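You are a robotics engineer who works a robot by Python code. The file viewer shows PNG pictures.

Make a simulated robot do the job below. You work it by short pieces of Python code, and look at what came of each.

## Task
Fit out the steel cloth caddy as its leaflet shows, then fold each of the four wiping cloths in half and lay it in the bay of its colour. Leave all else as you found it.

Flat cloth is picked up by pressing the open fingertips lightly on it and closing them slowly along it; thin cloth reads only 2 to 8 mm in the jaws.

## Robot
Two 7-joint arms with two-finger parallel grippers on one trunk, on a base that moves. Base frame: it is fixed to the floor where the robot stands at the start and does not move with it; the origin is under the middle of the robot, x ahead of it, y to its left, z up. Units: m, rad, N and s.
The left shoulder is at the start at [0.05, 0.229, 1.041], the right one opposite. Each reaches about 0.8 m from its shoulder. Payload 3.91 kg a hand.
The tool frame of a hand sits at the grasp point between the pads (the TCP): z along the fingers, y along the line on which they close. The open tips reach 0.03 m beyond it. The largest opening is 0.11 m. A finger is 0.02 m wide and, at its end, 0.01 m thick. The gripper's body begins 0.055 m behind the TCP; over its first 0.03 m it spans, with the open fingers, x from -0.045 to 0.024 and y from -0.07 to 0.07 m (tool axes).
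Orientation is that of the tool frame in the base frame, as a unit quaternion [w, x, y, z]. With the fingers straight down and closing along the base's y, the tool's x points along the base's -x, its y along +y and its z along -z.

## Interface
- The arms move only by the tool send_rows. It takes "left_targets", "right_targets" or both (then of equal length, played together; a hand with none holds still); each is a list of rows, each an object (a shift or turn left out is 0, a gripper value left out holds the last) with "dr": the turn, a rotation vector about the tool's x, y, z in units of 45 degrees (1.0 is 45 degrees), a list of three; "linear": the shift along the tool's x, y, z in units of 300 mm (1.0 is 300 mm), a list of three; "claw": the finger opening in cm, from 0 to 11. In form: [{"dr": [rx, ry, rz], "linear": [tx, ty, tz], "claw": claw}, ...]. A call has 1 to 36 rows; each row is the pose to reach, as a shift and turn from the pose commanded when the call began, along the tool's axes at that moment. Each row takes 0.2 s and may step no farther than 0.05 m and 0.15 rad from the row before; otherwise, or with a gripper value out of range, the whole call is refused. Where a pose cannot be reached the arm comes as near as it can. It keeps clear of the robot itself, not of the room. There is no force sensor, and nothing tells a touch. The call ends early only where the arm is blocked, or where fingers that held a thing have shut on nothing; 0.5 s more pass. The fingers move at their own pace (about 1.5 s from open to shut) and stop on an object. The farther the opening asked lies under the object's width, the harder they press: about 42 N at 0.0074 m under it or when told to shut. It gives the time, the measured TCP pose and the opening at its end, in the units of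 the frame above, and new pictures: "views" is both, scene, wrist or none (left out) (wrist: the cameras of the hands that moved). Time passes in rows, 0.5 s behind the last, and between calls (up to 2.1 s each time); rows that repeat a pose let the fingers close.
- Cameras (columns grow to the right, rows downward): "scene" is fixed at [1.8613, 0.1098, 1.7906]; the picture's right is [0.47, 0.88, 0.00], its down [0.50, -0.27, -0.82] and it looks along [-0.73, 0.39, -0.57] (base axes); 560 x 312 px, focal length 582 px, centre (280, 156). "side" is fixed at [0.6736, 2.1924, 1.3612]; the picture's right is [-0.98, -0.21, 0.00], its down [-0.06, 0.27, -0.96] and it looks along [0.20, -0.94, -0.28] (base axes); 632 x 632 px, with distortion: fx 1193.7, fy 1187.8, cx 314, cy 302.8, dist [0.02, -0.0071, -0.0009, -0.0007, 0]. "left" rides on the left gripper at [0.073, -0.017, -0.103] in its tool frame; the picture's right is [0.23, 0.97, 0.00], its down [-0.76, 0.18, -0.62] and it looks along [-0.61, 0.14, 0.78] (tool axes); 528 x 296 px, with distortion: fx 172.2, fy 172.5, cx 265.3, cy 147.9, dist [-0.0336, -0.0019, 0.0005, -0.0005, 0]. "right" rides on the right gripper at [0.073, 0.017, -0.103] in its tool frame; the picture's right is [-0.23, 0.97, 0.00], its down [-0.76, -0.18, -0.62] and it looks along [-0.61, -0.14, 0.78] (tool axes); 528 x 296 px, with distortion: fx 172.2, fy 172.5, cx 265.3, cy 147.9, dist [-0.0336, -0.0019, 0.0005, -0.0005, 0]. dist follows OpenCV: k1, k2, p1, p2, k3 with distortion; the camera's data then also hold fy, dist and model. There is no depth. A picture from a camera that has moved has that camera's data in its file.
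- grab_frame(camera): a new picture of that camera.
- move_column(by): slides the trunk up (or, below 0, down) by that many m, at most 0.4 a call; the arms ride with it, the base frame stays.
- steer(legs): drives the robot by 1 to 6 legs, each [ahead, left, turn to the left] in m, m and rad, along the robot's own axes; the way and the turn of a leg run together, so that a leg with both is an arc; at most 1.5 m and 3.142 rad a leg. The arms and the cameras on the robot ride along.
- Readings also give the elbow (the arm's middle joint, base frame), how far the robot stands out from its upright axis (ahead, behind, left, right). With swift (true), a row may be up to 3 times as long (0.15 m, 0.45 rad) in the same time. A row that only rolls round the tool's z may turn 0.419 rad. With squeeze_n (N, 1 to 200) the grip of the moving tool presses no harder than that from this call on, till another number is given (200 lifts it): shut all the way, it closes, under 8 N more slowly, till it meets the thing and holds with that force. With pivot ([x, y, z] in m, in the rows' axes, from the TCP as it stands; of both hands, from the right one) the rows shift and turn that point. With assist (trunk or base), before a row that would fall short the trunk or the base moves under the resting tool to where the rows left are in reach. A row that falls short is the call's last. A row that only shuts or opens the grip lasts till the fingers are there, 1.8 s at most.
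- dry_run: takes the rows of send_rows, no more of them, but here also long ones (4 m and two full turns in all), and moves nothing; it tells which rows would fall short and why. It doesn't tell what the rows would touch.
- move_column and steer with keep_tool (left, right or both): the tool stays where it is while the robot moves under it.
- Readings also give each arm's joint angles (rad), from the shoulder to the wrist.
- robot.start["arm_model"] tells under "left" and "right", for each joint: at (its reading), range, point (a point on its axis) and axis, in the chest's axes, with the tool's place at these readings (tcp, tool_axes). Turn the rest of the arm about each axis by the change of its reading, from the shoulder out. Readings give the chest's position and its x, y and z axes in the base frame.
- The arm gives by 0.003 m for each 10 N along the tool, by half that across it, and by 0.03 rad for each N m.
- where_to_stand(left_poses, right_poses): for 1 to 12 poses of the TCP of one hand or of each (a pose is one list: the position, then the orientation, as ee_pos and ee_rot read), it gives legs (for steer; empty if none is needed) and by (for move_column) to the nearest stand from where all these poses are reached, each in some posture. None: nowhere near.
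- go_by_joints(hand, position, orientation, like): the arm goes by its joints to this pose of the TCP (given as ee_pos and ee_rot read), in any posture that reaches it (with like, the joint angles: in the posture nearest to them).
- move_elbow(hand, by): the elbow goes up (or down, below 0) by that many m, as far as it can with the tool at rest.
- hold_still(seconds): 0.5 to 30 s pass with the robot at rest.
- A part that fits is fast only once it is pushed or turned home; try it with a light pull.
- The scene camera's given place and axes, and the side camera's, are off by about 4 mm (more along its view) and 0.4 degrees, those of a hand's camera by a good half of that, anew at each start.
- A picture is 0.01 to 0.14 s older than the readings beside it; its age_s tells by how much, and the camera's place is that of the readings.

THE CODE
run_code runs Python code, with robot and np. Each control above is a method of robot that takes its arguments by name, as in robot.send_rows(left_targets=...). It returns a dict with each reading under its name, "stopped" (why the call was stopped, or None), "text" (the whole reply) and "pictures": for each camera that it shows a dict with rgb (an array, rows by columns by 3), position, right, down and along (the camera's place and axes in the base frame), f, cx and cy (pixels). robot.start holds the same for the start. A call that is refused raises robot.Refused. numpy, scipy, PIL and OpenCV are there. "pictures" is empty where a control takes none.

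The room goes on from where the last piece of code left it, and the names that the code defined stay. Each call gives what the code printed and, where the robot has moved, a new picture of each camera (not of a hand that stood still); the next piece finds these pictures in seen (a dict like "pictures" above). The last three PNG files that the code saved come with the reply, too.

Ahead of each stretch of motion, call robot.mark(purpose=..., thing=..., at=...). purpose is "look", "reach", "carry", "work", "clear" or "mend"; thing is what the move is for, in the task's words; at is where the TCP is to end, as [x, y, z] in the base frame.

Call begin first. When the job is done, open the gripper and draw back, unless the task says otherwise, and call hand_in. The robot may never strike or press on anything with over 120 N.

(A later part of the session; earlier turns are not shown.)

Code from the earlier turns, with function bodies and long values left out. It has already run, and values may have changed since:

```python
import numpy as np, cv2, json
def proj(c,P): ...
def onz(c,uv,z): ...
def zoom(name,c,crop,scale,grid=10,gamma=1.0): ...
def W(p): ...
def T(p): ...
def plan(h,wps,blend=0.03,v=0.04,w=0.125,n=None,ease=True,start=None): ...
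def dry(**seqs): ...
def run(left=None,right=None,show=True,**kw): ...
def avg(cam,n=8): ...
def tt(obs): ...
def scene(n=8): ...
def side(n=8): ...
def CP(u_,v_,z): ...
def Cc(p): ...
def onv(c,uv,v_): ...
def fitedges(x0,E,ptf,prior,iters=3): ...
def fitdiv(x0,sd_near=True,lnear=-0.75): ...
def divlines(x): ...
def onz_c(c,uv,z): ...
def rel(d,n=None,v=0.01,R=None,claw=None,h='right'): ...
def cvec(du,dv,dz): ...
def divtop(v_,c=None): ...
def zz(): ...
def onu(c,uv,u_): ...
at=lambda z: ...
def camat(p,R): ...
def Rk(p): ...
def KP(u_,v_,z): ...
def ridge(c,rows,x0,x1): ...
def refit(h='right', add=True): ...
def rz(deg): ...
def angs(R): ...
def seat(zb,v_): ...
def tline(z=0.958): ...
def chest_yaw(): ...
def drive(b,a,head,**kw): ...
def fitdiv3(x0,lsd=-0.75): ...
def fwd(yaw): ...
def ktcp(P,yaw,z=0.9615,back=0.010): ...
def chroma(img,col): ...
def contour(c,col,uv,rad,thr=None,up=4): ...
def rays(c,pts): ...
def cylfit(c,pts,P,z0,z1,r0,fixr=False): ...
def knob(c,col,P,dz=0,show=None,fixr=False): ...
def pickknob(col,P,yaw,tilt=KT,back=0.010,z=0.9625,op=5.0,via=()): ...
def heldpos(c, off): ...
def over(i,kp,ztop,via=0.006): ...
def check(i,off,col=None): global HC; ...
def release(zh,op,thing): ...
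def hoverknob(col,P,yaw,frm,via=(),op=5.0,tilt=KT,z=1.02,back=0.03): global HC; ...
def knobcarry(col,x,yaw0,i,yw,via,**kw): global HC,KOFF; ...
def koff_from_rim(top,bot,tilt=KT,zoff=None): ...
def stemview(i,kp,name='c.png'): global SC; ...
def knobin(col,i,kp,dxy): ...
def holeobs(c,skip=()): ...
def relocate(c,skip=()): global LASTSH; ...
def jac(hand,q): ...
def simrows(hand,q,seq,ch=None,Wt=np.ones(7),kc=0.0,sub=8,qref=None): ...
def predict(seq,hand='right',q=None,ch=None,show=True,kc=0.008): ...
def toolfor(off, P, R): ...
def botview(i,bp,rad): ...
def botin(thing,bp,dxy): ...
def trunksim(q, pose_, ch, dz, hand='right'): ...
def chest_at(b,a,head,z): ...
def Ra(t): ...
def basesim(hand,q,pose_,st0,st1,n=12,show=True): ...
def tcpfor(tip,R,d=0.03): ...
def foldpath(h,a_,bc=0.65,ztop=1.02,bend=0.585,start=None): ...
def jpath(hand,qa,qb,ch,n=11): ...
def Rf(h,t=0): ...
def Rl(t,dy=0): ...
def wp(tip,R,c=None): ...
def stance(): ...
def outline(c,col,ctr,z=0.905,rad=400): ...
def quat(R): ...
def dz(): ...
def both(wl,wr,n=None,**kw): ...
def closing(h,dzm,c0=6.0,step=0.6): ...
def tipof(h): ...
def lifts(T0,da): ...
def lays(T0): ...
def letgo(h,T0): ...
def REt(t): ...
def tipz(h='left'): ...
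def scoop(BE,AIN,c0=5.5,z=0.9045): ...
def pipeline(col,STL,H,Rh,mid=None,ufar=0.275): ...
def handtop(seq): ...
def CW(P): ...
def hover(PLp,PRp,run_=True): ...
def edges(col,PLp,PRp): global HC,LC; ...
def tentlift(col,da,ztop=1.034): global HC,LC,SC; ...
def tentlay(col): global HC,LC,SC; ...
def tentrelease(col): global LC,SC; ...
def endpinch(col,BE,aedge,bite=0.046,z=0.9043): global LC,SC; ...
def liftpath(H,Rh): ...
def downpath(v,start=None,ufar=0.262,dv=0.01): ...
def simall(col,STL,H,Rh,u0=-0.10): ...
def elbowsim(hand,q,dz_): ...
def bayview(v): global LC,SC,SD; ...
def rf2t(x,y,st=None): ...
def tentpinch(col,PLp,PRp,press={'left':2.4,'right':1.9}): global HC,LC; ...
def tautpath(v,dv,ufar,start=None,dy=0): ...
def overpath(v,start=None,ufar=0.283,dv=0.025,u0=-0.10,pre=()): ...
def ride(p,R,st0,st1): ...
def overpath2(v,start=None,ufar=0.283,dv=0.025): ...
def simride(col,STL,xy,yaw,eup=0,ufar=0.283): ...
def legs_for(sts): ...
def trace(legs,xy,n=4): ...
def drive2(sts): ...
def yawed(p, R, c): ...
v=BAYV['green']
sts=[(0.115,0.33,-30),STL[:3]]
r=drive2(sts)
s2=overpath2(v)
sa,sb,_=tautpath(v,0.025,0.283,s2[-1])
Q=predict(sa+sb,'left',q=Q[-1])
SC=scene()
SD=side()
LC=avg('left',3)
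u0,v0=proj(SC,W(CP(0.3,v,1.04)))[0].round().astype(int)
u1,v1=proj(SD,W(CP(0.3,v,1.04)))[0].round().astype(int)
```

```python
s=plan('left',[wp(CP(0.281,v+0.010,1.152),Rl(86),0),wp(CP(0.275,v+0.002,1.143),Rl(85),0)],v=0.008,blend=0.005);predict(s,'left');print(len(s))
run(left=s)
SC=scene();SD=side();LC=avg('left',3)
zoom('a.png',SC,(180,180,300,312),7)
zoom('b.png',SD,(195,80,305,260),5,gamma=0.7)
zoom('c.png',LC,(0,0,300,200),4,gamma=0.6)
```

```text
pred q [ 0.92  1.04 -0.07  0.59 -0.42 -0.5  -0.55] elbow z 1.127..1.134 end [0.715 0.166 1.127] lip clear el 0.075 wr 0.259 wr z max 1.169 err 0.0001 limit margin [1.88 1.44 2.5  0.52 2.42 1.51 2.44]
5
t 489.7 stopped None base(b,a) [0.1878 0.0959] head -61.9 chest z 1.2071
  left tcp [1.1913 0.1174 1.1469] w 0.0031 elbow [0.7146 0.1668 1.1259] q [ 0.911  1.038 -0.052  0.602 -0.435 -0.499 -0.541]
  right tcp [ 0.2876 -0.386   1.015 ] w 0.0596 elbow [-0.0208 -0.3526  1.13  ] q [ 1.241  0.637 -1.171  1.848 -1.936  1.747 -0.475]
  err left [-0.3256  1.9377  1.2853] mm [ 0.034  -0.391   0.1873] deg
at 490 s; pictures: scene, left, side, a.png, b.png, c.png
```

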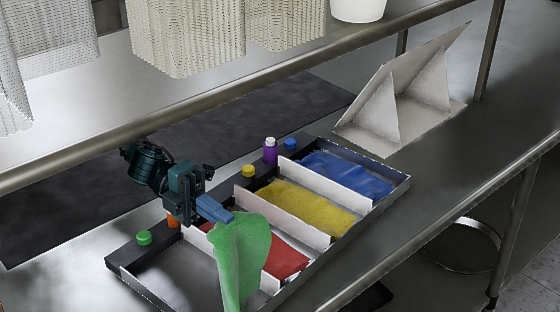

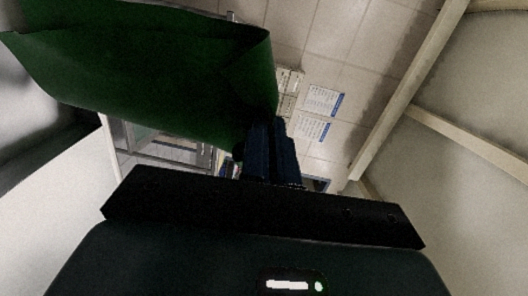

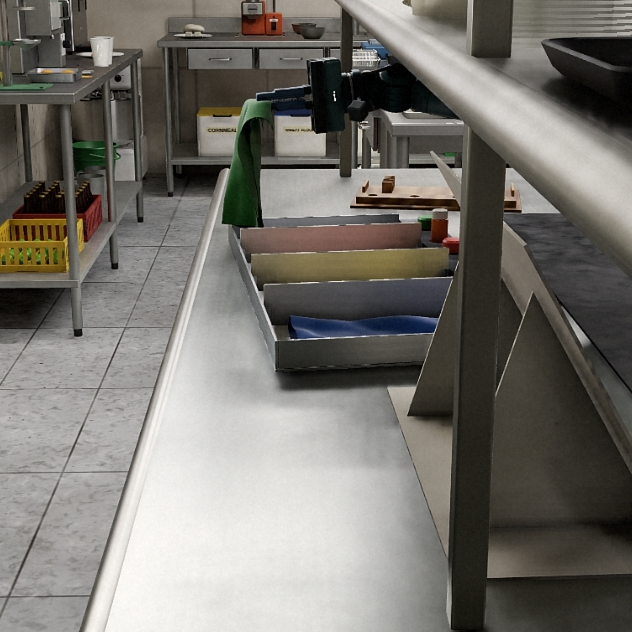

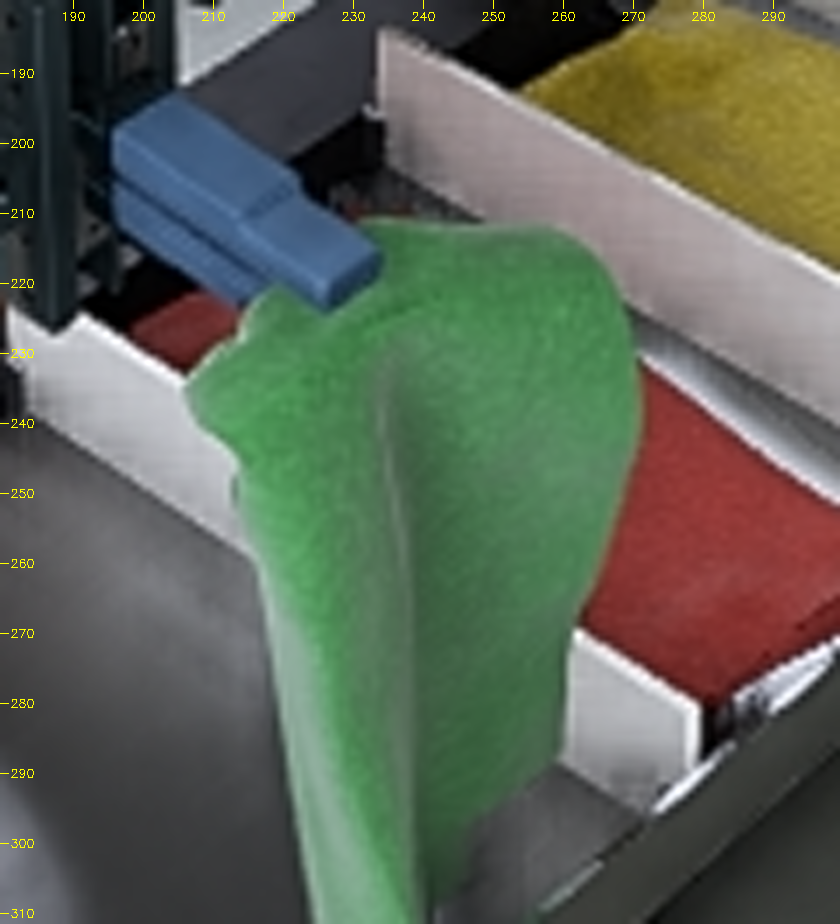

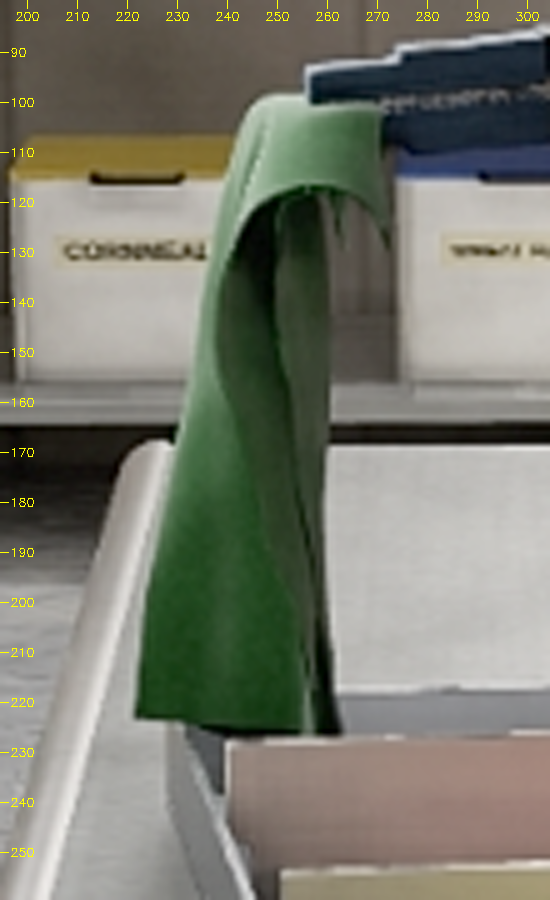

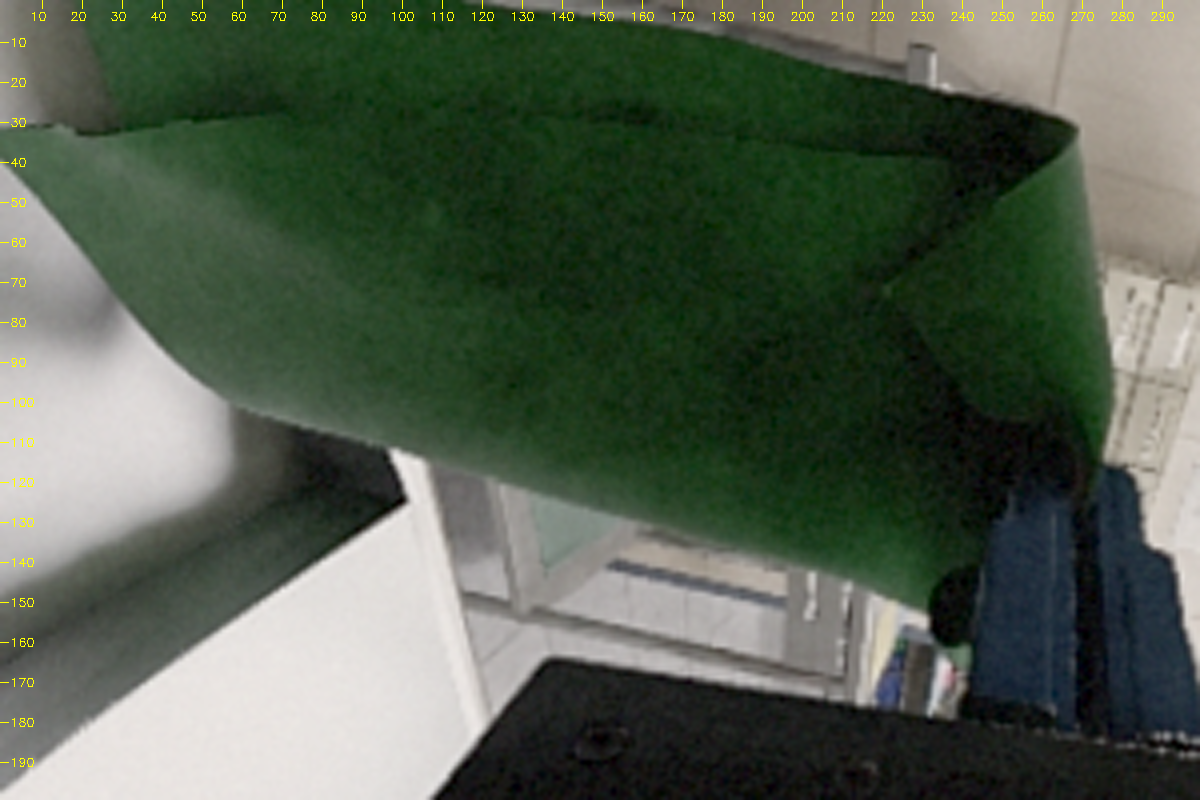

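```python
print('tip',Cc(tipof('left')))
for uv in [(260,289),(246,301),(242,308),(225,311),(239,311)]:
    print('SC',uv,[Cc(T(onz(SC,uv,z))).round(3).tolist() for z in(0.93,0.94,0.95,0.96)])
for uv in [(256,226),(262,226),(222,223)]:
    print('SD',uv,[Cc(T(onz(SD,uv,z))).round(3).tolist() for z in(0.94,0.945,0.95,0.955,0.96)])
for uv in [(28,31),(20,0),(0,31),(0,40),(55,98)]:
    print('LC',uv,[Cc(T(onz(LC,uv,z))).round(3).tolist() for z in(0.925,0.935,0.945,0.955)])
```

```text
tip [ 0.275 -0.242  1.143]
SC (260, 289) [[0.279, -0.181, 0.93], [0.286, -0.188, 0.94], [0.292, -0.194, 0.95], [0.298, -0.201, 0.96]]
SC (246, 301) [[0.28, -0.221, 0.93], [0.286, -0.227, 0.94], [0.292, -0.234, 0.95], [0.299, -0.24, 0.96]]
SC (242, 308) [[0.286, -0.239, 0.93], [0.292, -0.245, 0.94], [0.298, -0.251, 0.95], [0.305, -0.257, 0.96]]
SC (225, 311) [[0.267, -0.265, 0.93], [0.273, -0.271, 0.94], [0.28, -0.276, 0.95], [0.286, -0.282, 0.96]]
SC (239, 311) [[0.286, -0.248, 0.93], [0.293, -0.253, 0.94], [0.299, -0.259, 0.95], [0.305, -0.265, 0.96]]
SD (256, 226) [[0.277, -0.26, 0.94], [0.279, -0.238, 0.945], [0.281, -0.216, 0.95], [0.283, -0.194, 0.955], [0.285, -0.172, 0.96]]
SD (262, 226) [[0.267, -0.259, 0.94], [0.269, -0.237, 0.945], [0.272, -0.215, 0.95], [0.274, -0.193, 0.955], [0.276, -0.171, 0.96]]
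SD (222, 223) [[0.329, -0.29, 0.94], [0.33, -0.268, 0.945], [0.332, -0.246, 0.95], [0.334, -0.223, 0.955], [0.335, -0.201, 0.96]]
LC (28, 31) [[0.29, -0.217, 0.925], [0.283, -0.215, 0.935], [0.276, -0.213, 0.945], [0.269, -0.211, 0.955]]
LC (20, 0) [[0.292, -0.193, 0.925], [0.285, -0.192, 0.935], [0.278, -0.191, 0.945], [0.27, -0.19, 0.955]]
LC (0, 31) [[0.268, -0.213, 0.925], [0.262, -0.211, 0.935], [0.256, -0.209, 0.945], [0.25, -0.207, 0.955]]
LC (0, 40) [[0.266, -0.22, 0.925], [0.26, -0.217, 0.935], [0.254, -0.215, 0.945], [0.248, -0.213, 0.955]]
LC (55, 98) [[0.289, -0.281, 0.925], [0.282, -0.275, 0.935], [0.275, -0.27, 0.945], [0.268, -0.265, 0.955]]
at 490 s; pictures: none, as the robot has not moved
```

```python
a_=[wp(CP(0.274,v-0.002,1.128),Rl(83),0),wp(CP(0.254,v-0.002,1.108),Rl(78),0),wp(CP(0.223,v-0.002,1.086),Rl(70),0),wp(CP(0.179,v-0.001,1.05),Rl(58),0)]
sa=plan('left',a_,v=0.02,w=0.1,blend=0.008);predict(sa,'left');print(handtop(sa))
run(left=sa)
bayview(v)
```

```text
pred q [ 0.4   1.1   0.17  1.14  0.21 -1.12 -0.78] elbow z 1.087..1.125 end [0.694 0.23  1.087] lip clear el 0.083 wr 0.200 wr z max 1.167 err 0.0001 limit margin [1.36 1.43 2.39 0.55 2.45 0.89 2.22]
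0.044
t 492.4 stopped None base(b,a) [0.1878 0.0959] head -61.9 chest z 1.2071
  left tcp [1.1003 0.1012 1.0666] w 0.0031 elbow [0.6925 0.2299 1.0849] q [ 0.389  1.091  0.194  1.155  0.201 -1.115 -0.787]
  right tcp [ 0.2876 -0.386   1.015 ] w 0.0596 elbow [-0.0208 -0.3526  1.13  ] q [ 1.241  0.637 -1.171  1.848 -1.936  1.747 -0.475]
  err left [-0.9287  0.7482  0.7024] mm [-0.2758 -0.2356 -0.045 ] deg
at 493 s; pictures: scene, left, side, a.png, b.png, c.png
```

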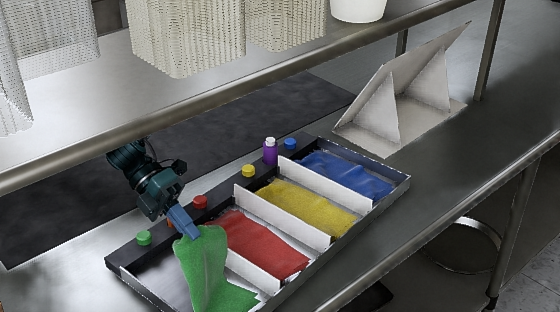

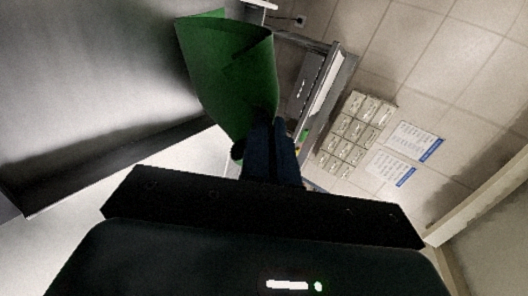

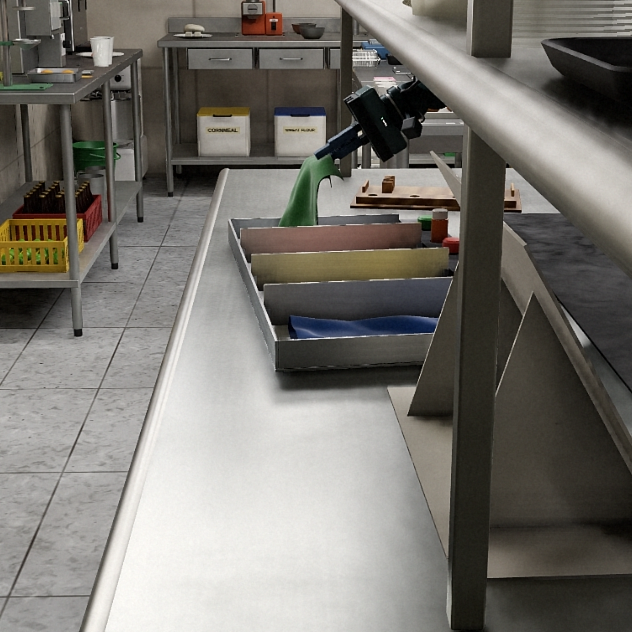

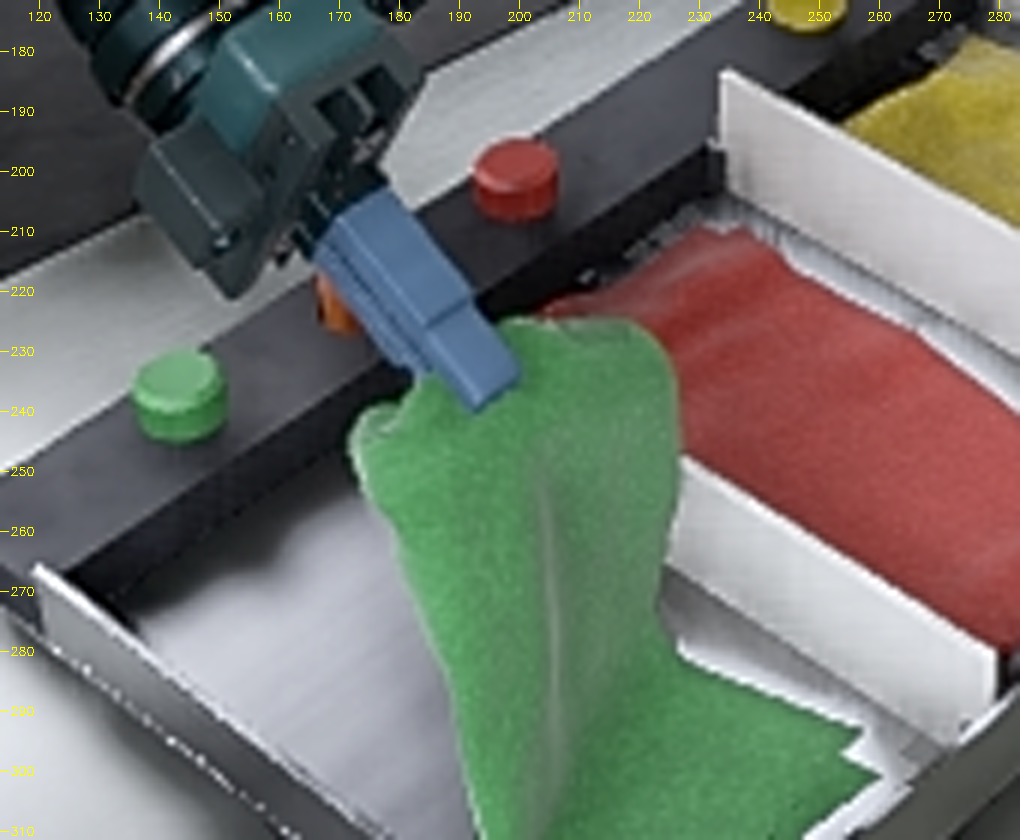

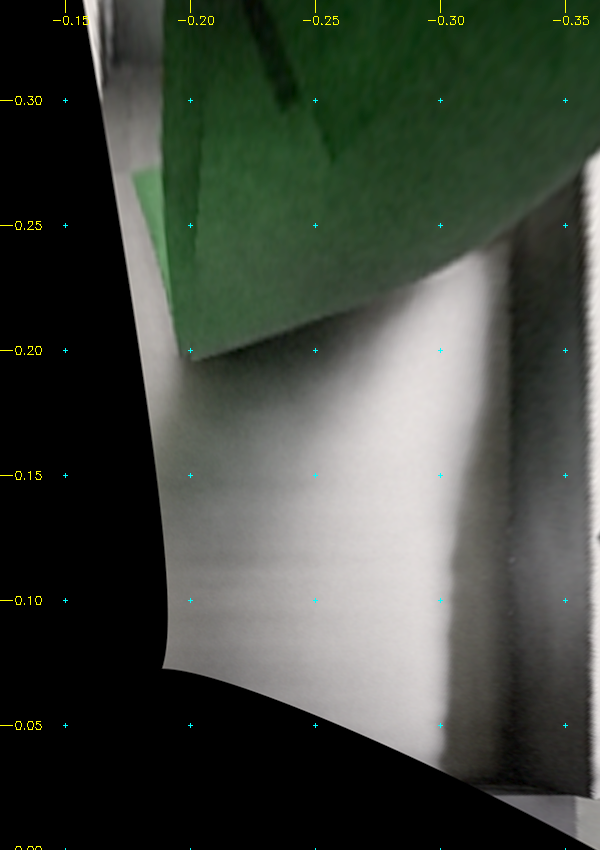

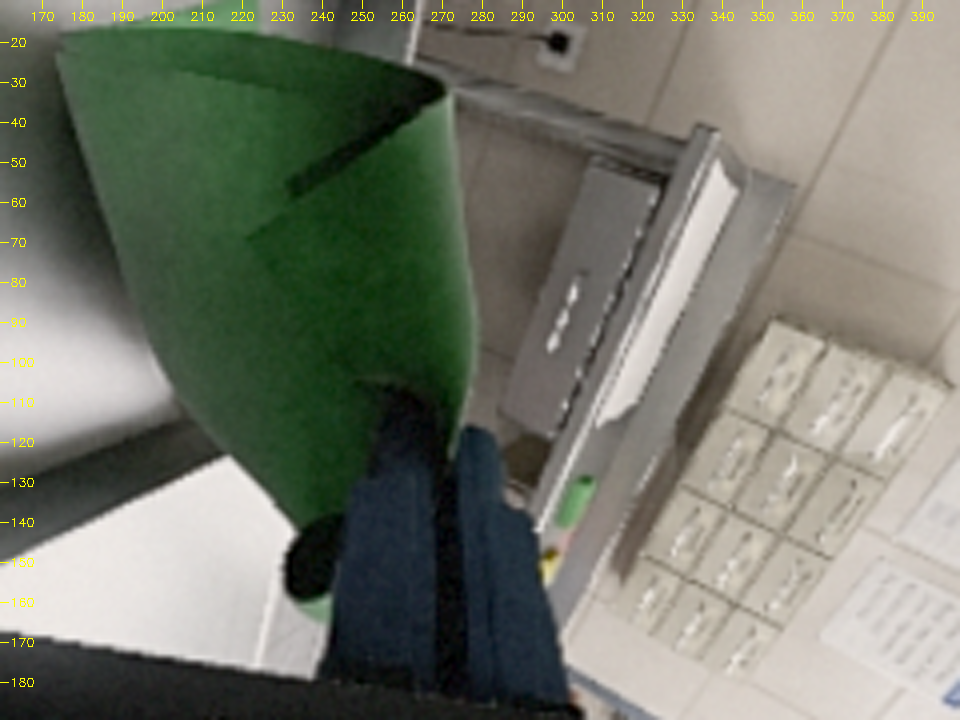

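```python
b_=[wp(CP(0.134,v+0.003,1.017),Rl(44),0),wp(CP(0.101,v+0.006,0.982),Rl(28),0),wp(CP(0.08,v+0.007,0.948),Rl(15),0),wp(CP(0.074,v+0.007,0.93),Rl(8),0)]
sb=plan('left',b_,v=0.016,w=0.1,blend=0.008);predict(sb,'left')
run(left=sb)
bayview(v)
```

```text
pred q [ 0.73  1.03  0.07  0.74  0.59 -1.65 -1.1 ] elbow z 1.083..1.104 end [0.707 0.183 1.104] lip clear el 0.104 wr 0.187 wr z max 1.177 err 0.0001 limit margin [1.3  1.44 2.32 0.71 2.27 0.36 1.9 ]
t 495.4 stopped None base(b,a) [0.1878 0.0959] head -61.9 chest z 1.2071
  left tcp [1.0166 0.0982 0.9607] w 0.0031 elbow [0.7064 0.1843 1.1021] q [ 0.716  1.033  0.084  0.761  0.581 -1.651 -1.1  ]
  right tcp [ 0.2875 -0.3861  1.015 ] w 0.0596 elbow [-0.0208 -0.3526  1.13  ] q [ 1.241  0.637 -1.171  1.848 -1.936  1.747 -0.475]
  err left [-0.5128  0.7932  0.992 ] mm [ 0.1548 -0.4134 -0.0172] deg
at 495 s; pictures: scene, left, side, a.png, b.png, c.png
```

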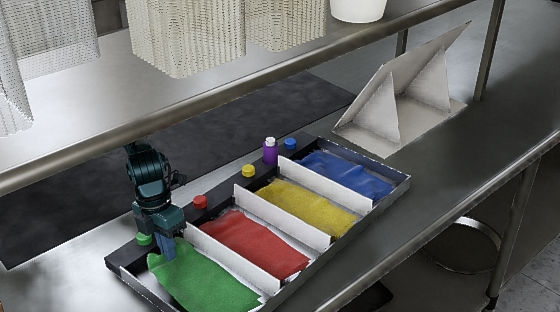

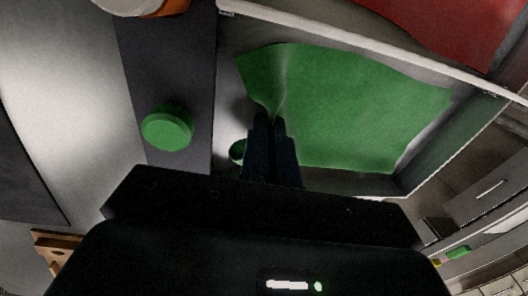

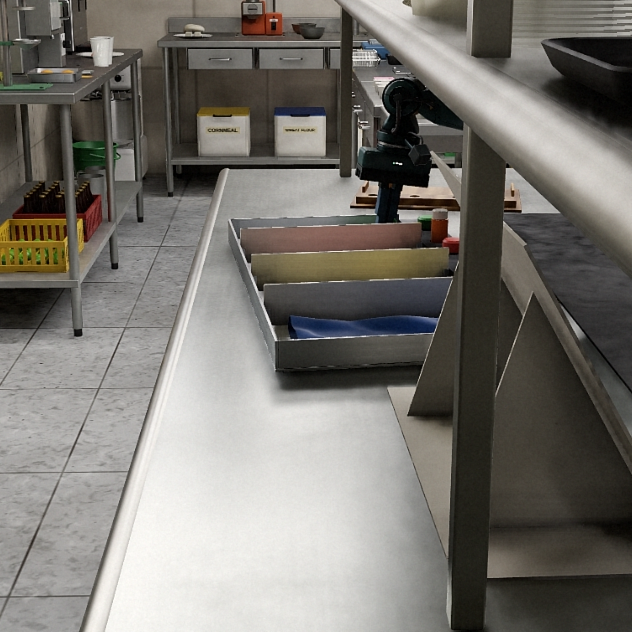

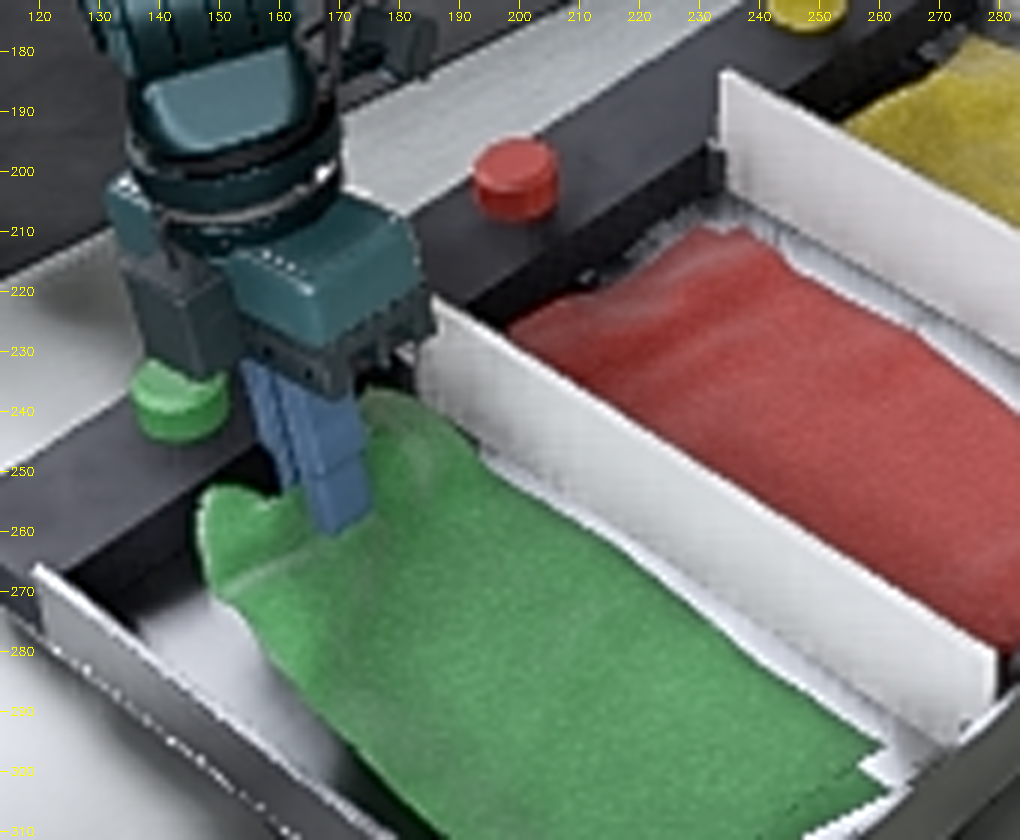

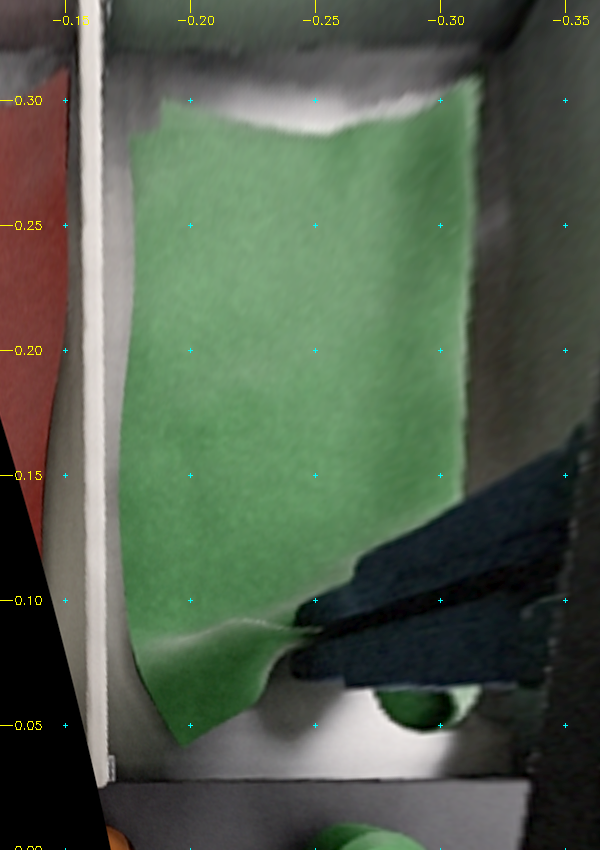

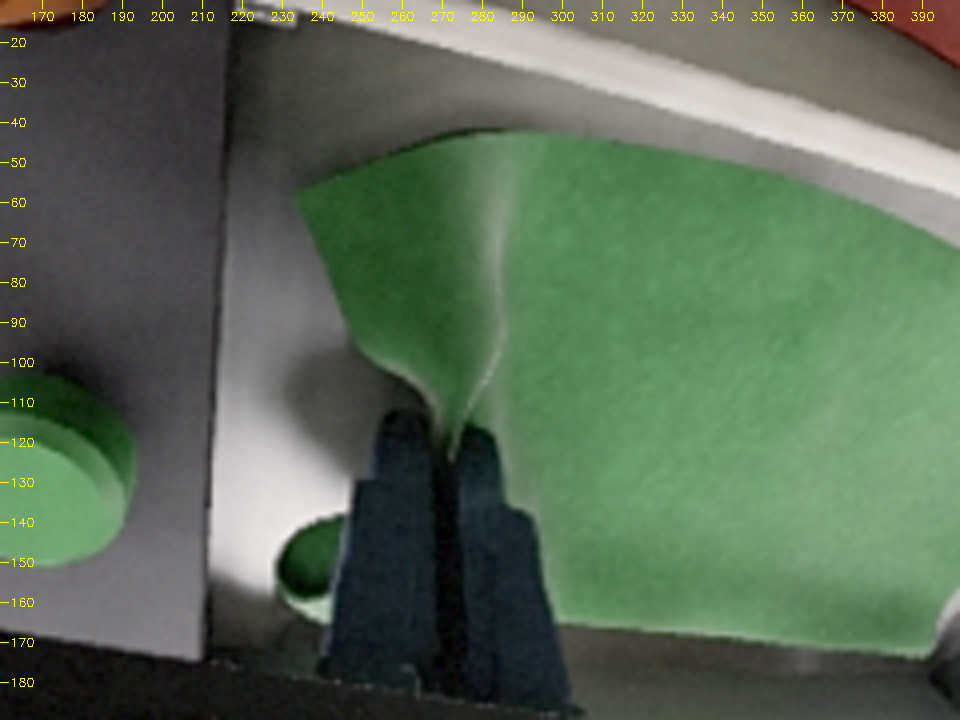

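```python
q_=plan('left',[wp(CP(0.069,v+0.005,0.925),Rl(8),3.4)])[-1]
s=[(q_[0],q_[1],3.4)]*3
s+=plan('left',[wp(CP(0.073,v+0.003,0.965),Rl(14),3.4)],start=s[-1],v=0.02)
robot.mark(purpose='clear',thing='green wiping cloth',at=s[-1][0].tolist())
run(left=s)
bayview(v)
```

```text
t 497.3 stopped None base(b,a) [0.1878 0.0959] head -61.9 chest z 1.2071
  left tcp [1.0138 0.0936 0.9947] w 0.0339 elbow [0.7026 0.2028 1.096 ] q [ 0.599  1.065  0.148  0.972  0.593 -1.688 -1.014]
  right tcp [ 0.2876 -0.3861  1.015 ] w 0.0596 elbow [-0.0208 -0.3526  1.13  ] q [ 1.241  0.637 -1.171  1.848 -1.936  1.747 -0.475]
  err left [0.1803 0.7234 0.5911] mm [-0.0294 -0.285  -0.0092] deg
at 497 s; pictures: scene, left, side, a.png, b.png, c.png
```

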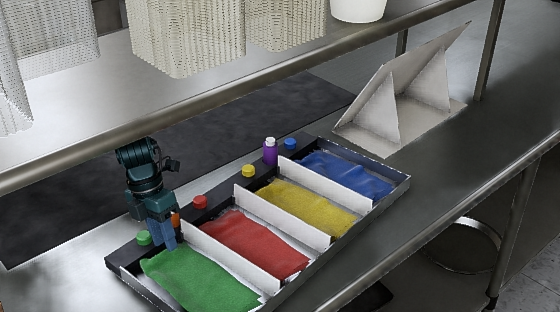

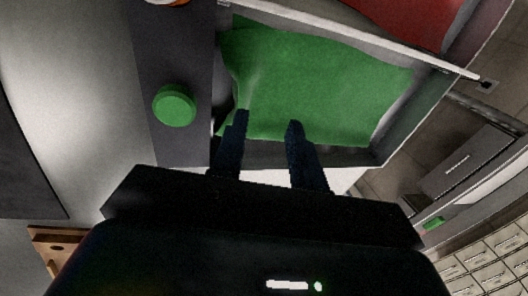

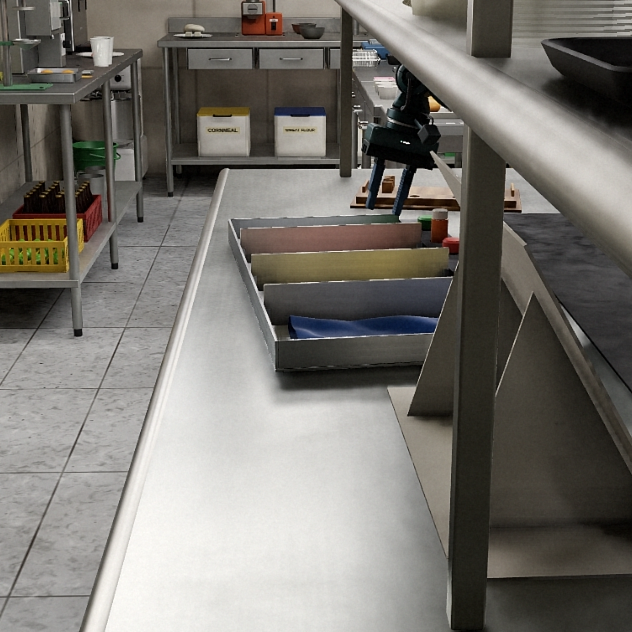

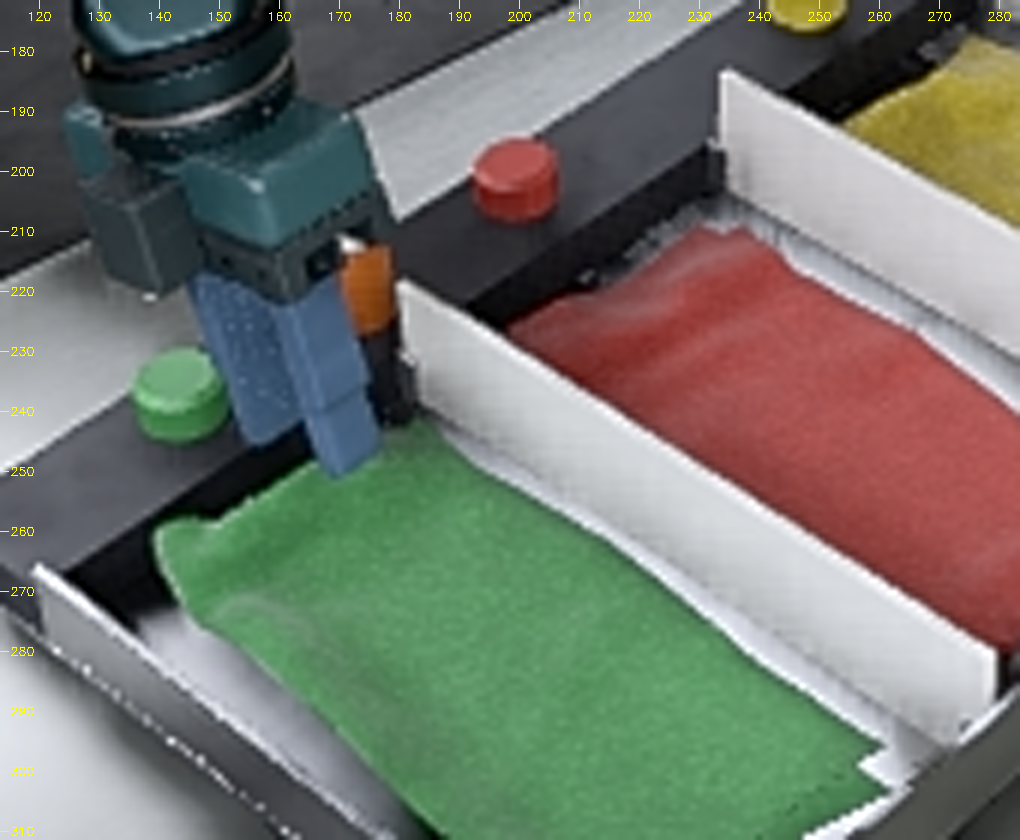

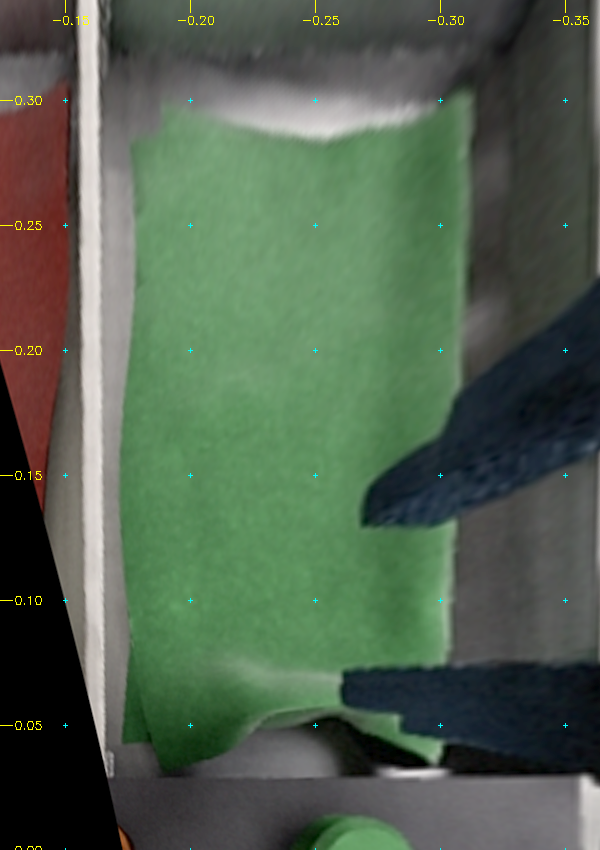

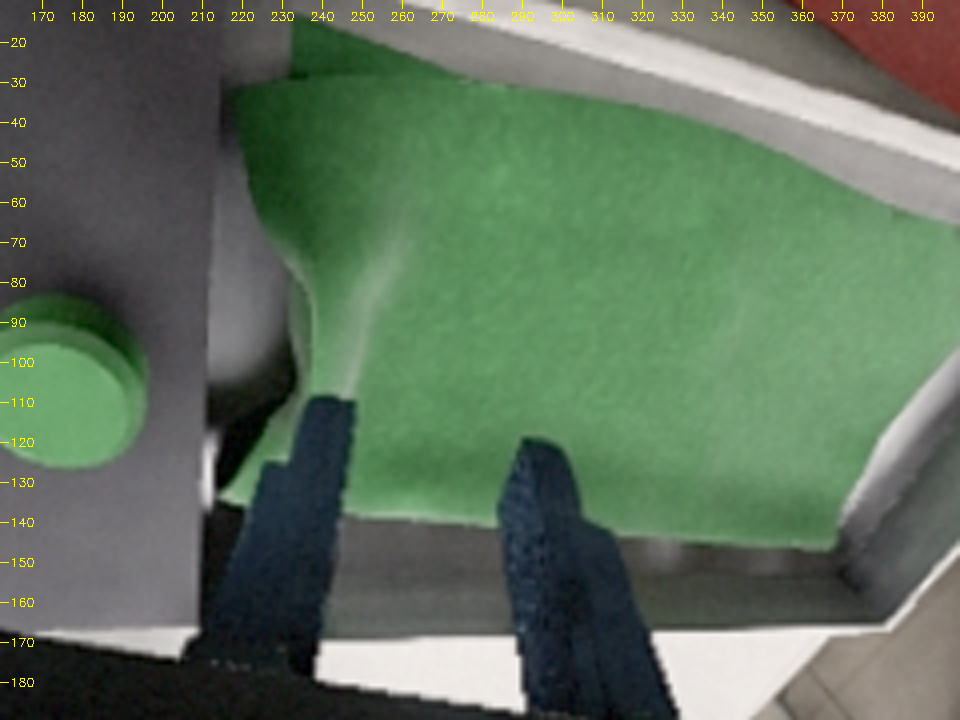

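```python
for nm,a,b in [('fold corner',(140,260),(214,134)),('fold corner top',(144,257.5),(219,130)),('mid edge',(160,253),(237,88)),('mid edge2',(164,250),(237,84)),('far top',(261,296),(412,70)),('far bottom',(262,303),(411,80))]:
    p,e=tt([(SC,a),(LC,b)]);print(nm,Cc(p).round(3),np.round(e,4))
SCa=avg('scene',6);SDa=avg('side',6)
zoom('a.png',SCa,(120,230,220,312),10,gamma=0.8)
zoom('b.png',SDa,(230,190,470,380),4,gamma=0.7)
zoom('c.png',SCa,(280,130,420,230),8,gamma=0.7)
```

```text
fold corner [ 0.034 -0.284  0.928] [0.0012 0.0012]
fold corner top [ 0.038 -0.276  0.931] [0.0008 0.0008]
mid edge [ 0.049 -0.236  0.922] [0.0053 0.0053]
mid edge2 [ 0.05  -0.228  0.925] [0.0026 0.0026]
far top [ 0.28  -0.178  0.909] [0.0009 0.0009]
far bottom [ 0.293 -0.19   0.908] [0.0005 0.0005]
at 497 s; pictures: a.png, b.png, c.png
```

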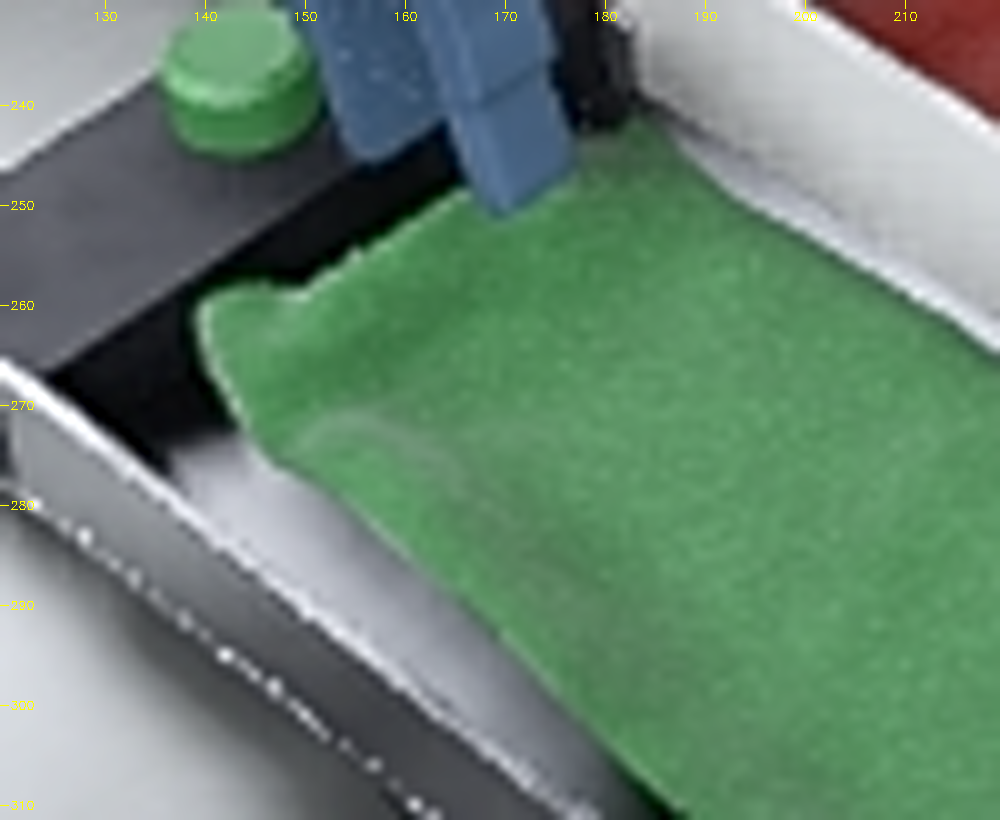

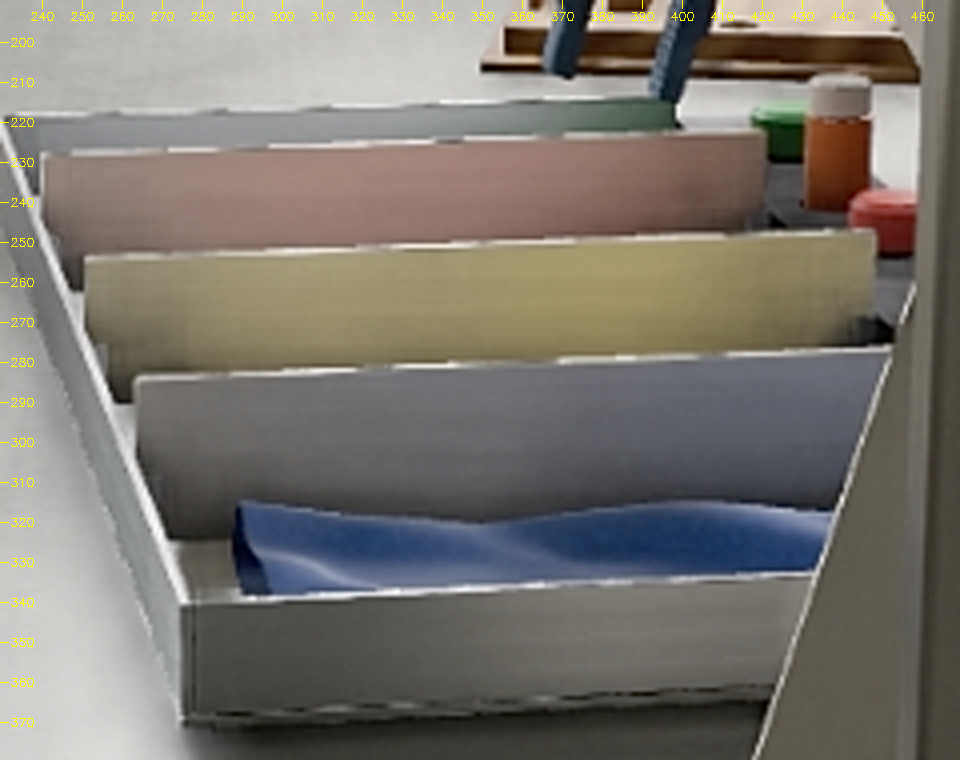

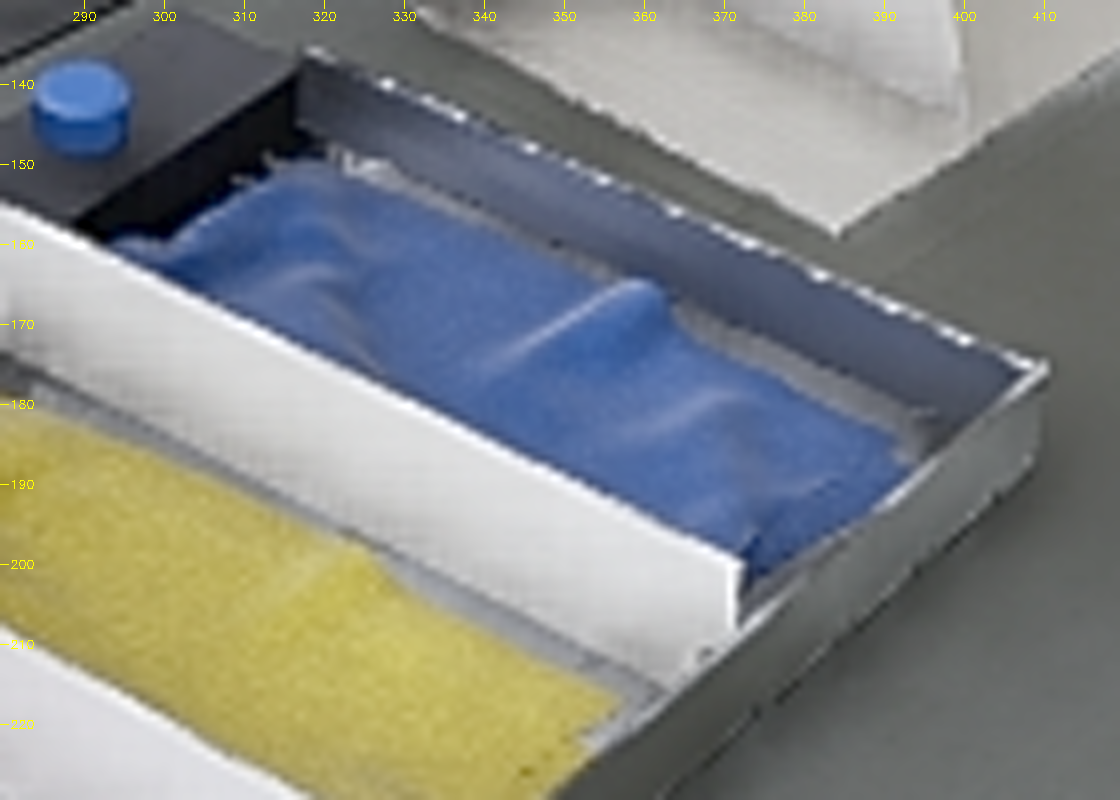

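```python
R_=Rl(36)
s=plan('left',[wp(CP(0.125,v-0.004,0.955),Rl(28),0),wp(CP(0.168,v-0.008,0.935),R_,0),wp(CP(0.172,v-0.008,0.9146),R_,0)],v=0.018,blend=0.012)
s=[(p,R,0) for p,R,c in s];Q=predict(s,'left')
predict(plan('left',[wp(CP(0.186,v-0.008,0.9146),R_,0)],start=s[-1]),'left',q=Q[-1])
robot.mark(purpose='work',thing='green wiping cloth',at=s[-1][0].tolist())
run(left=s,show=False);d=dz()['left'];print('touch',d,tipz())
if 0.3<d<4.5:
    z_=0.9146+(d-1.5)/1000
    s=plan('left',[wp(CP(0.174,v-0.008,z_),R_,0),wp(CP(0.186,v-0.008,z_),R_,0)],v=0.005,blend=0.001)
    s2_=plan('left',[wp(CP(0.184,v-0.008,0.935),R_,0),wp(CP(0.135,v-0.005,0.988),Rl(39),2)],v=0.02,blend=0.012,start=s[-1])
    predict(s+s2_,'left');run(left=s+s2_)
bayview(v)
```

```text
pred q [ 0.76  0.98 -0.02  0.6   0.36 -1.06 -1.03] elbow z 1.091..1.096 end [0.704 0.166 1.094] lip clear el 0.112 wr 0.222 wr z max 1.174 err 0.0001 limit margin [1.55 1.38 2.43 0.57 2.29 0.36 1.97]
pred q [ 0.97  0.95 -0.09  0.35  0.3  -0.95 -1.12] elbow z 1.121..1.121 end [0.713 0.139 1.121] lip clear el 0.087 wr 0.292 wr z max 1.093 err 0.0001 limit margin [1.93 1.35 2.48 0.31 2.57 1.06 1.88]
touch 1.2 [1.1206 0.0962 0.9159]
pred q [ 0.44  1.08  0.14  1.1   0.43 -1.33 -0.87] elbow z 1.086..1.122 end [0.694 0.223 1.086] lip clear el 0.087 wr 0.207 wr z max 1.159 err 0.0001 limit margin [1.39 1.35 2.42 0.31 2.43 0.67 1.88]
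t 502.6 stopped None base(b,a) [0.1878 0.0959] head -61.9 chest z 1.2071
  left tcp [1.0641 0.0919 1.0119] w 0.0207 elbow [0.694  0.2233 1.0849] q [ 0.431  1.079  0.154  1.112  0.426 -1.339 -0.869]
  right tcp [ 0.2876 -0.3861  1.015 ] w 0.0596 elbow [-0.0208 -0.3526  1.13  ] q [ 1.241  0.637 -1.171  1.848 -1.936  1.747 -0.475]
  err left [-0.5571  0.3197  0.5856] mm [ 0.0434 -0.136  -0.0175] deg
at 503 s; pictures: scene, left, side, a.png, b.png, c.png
```

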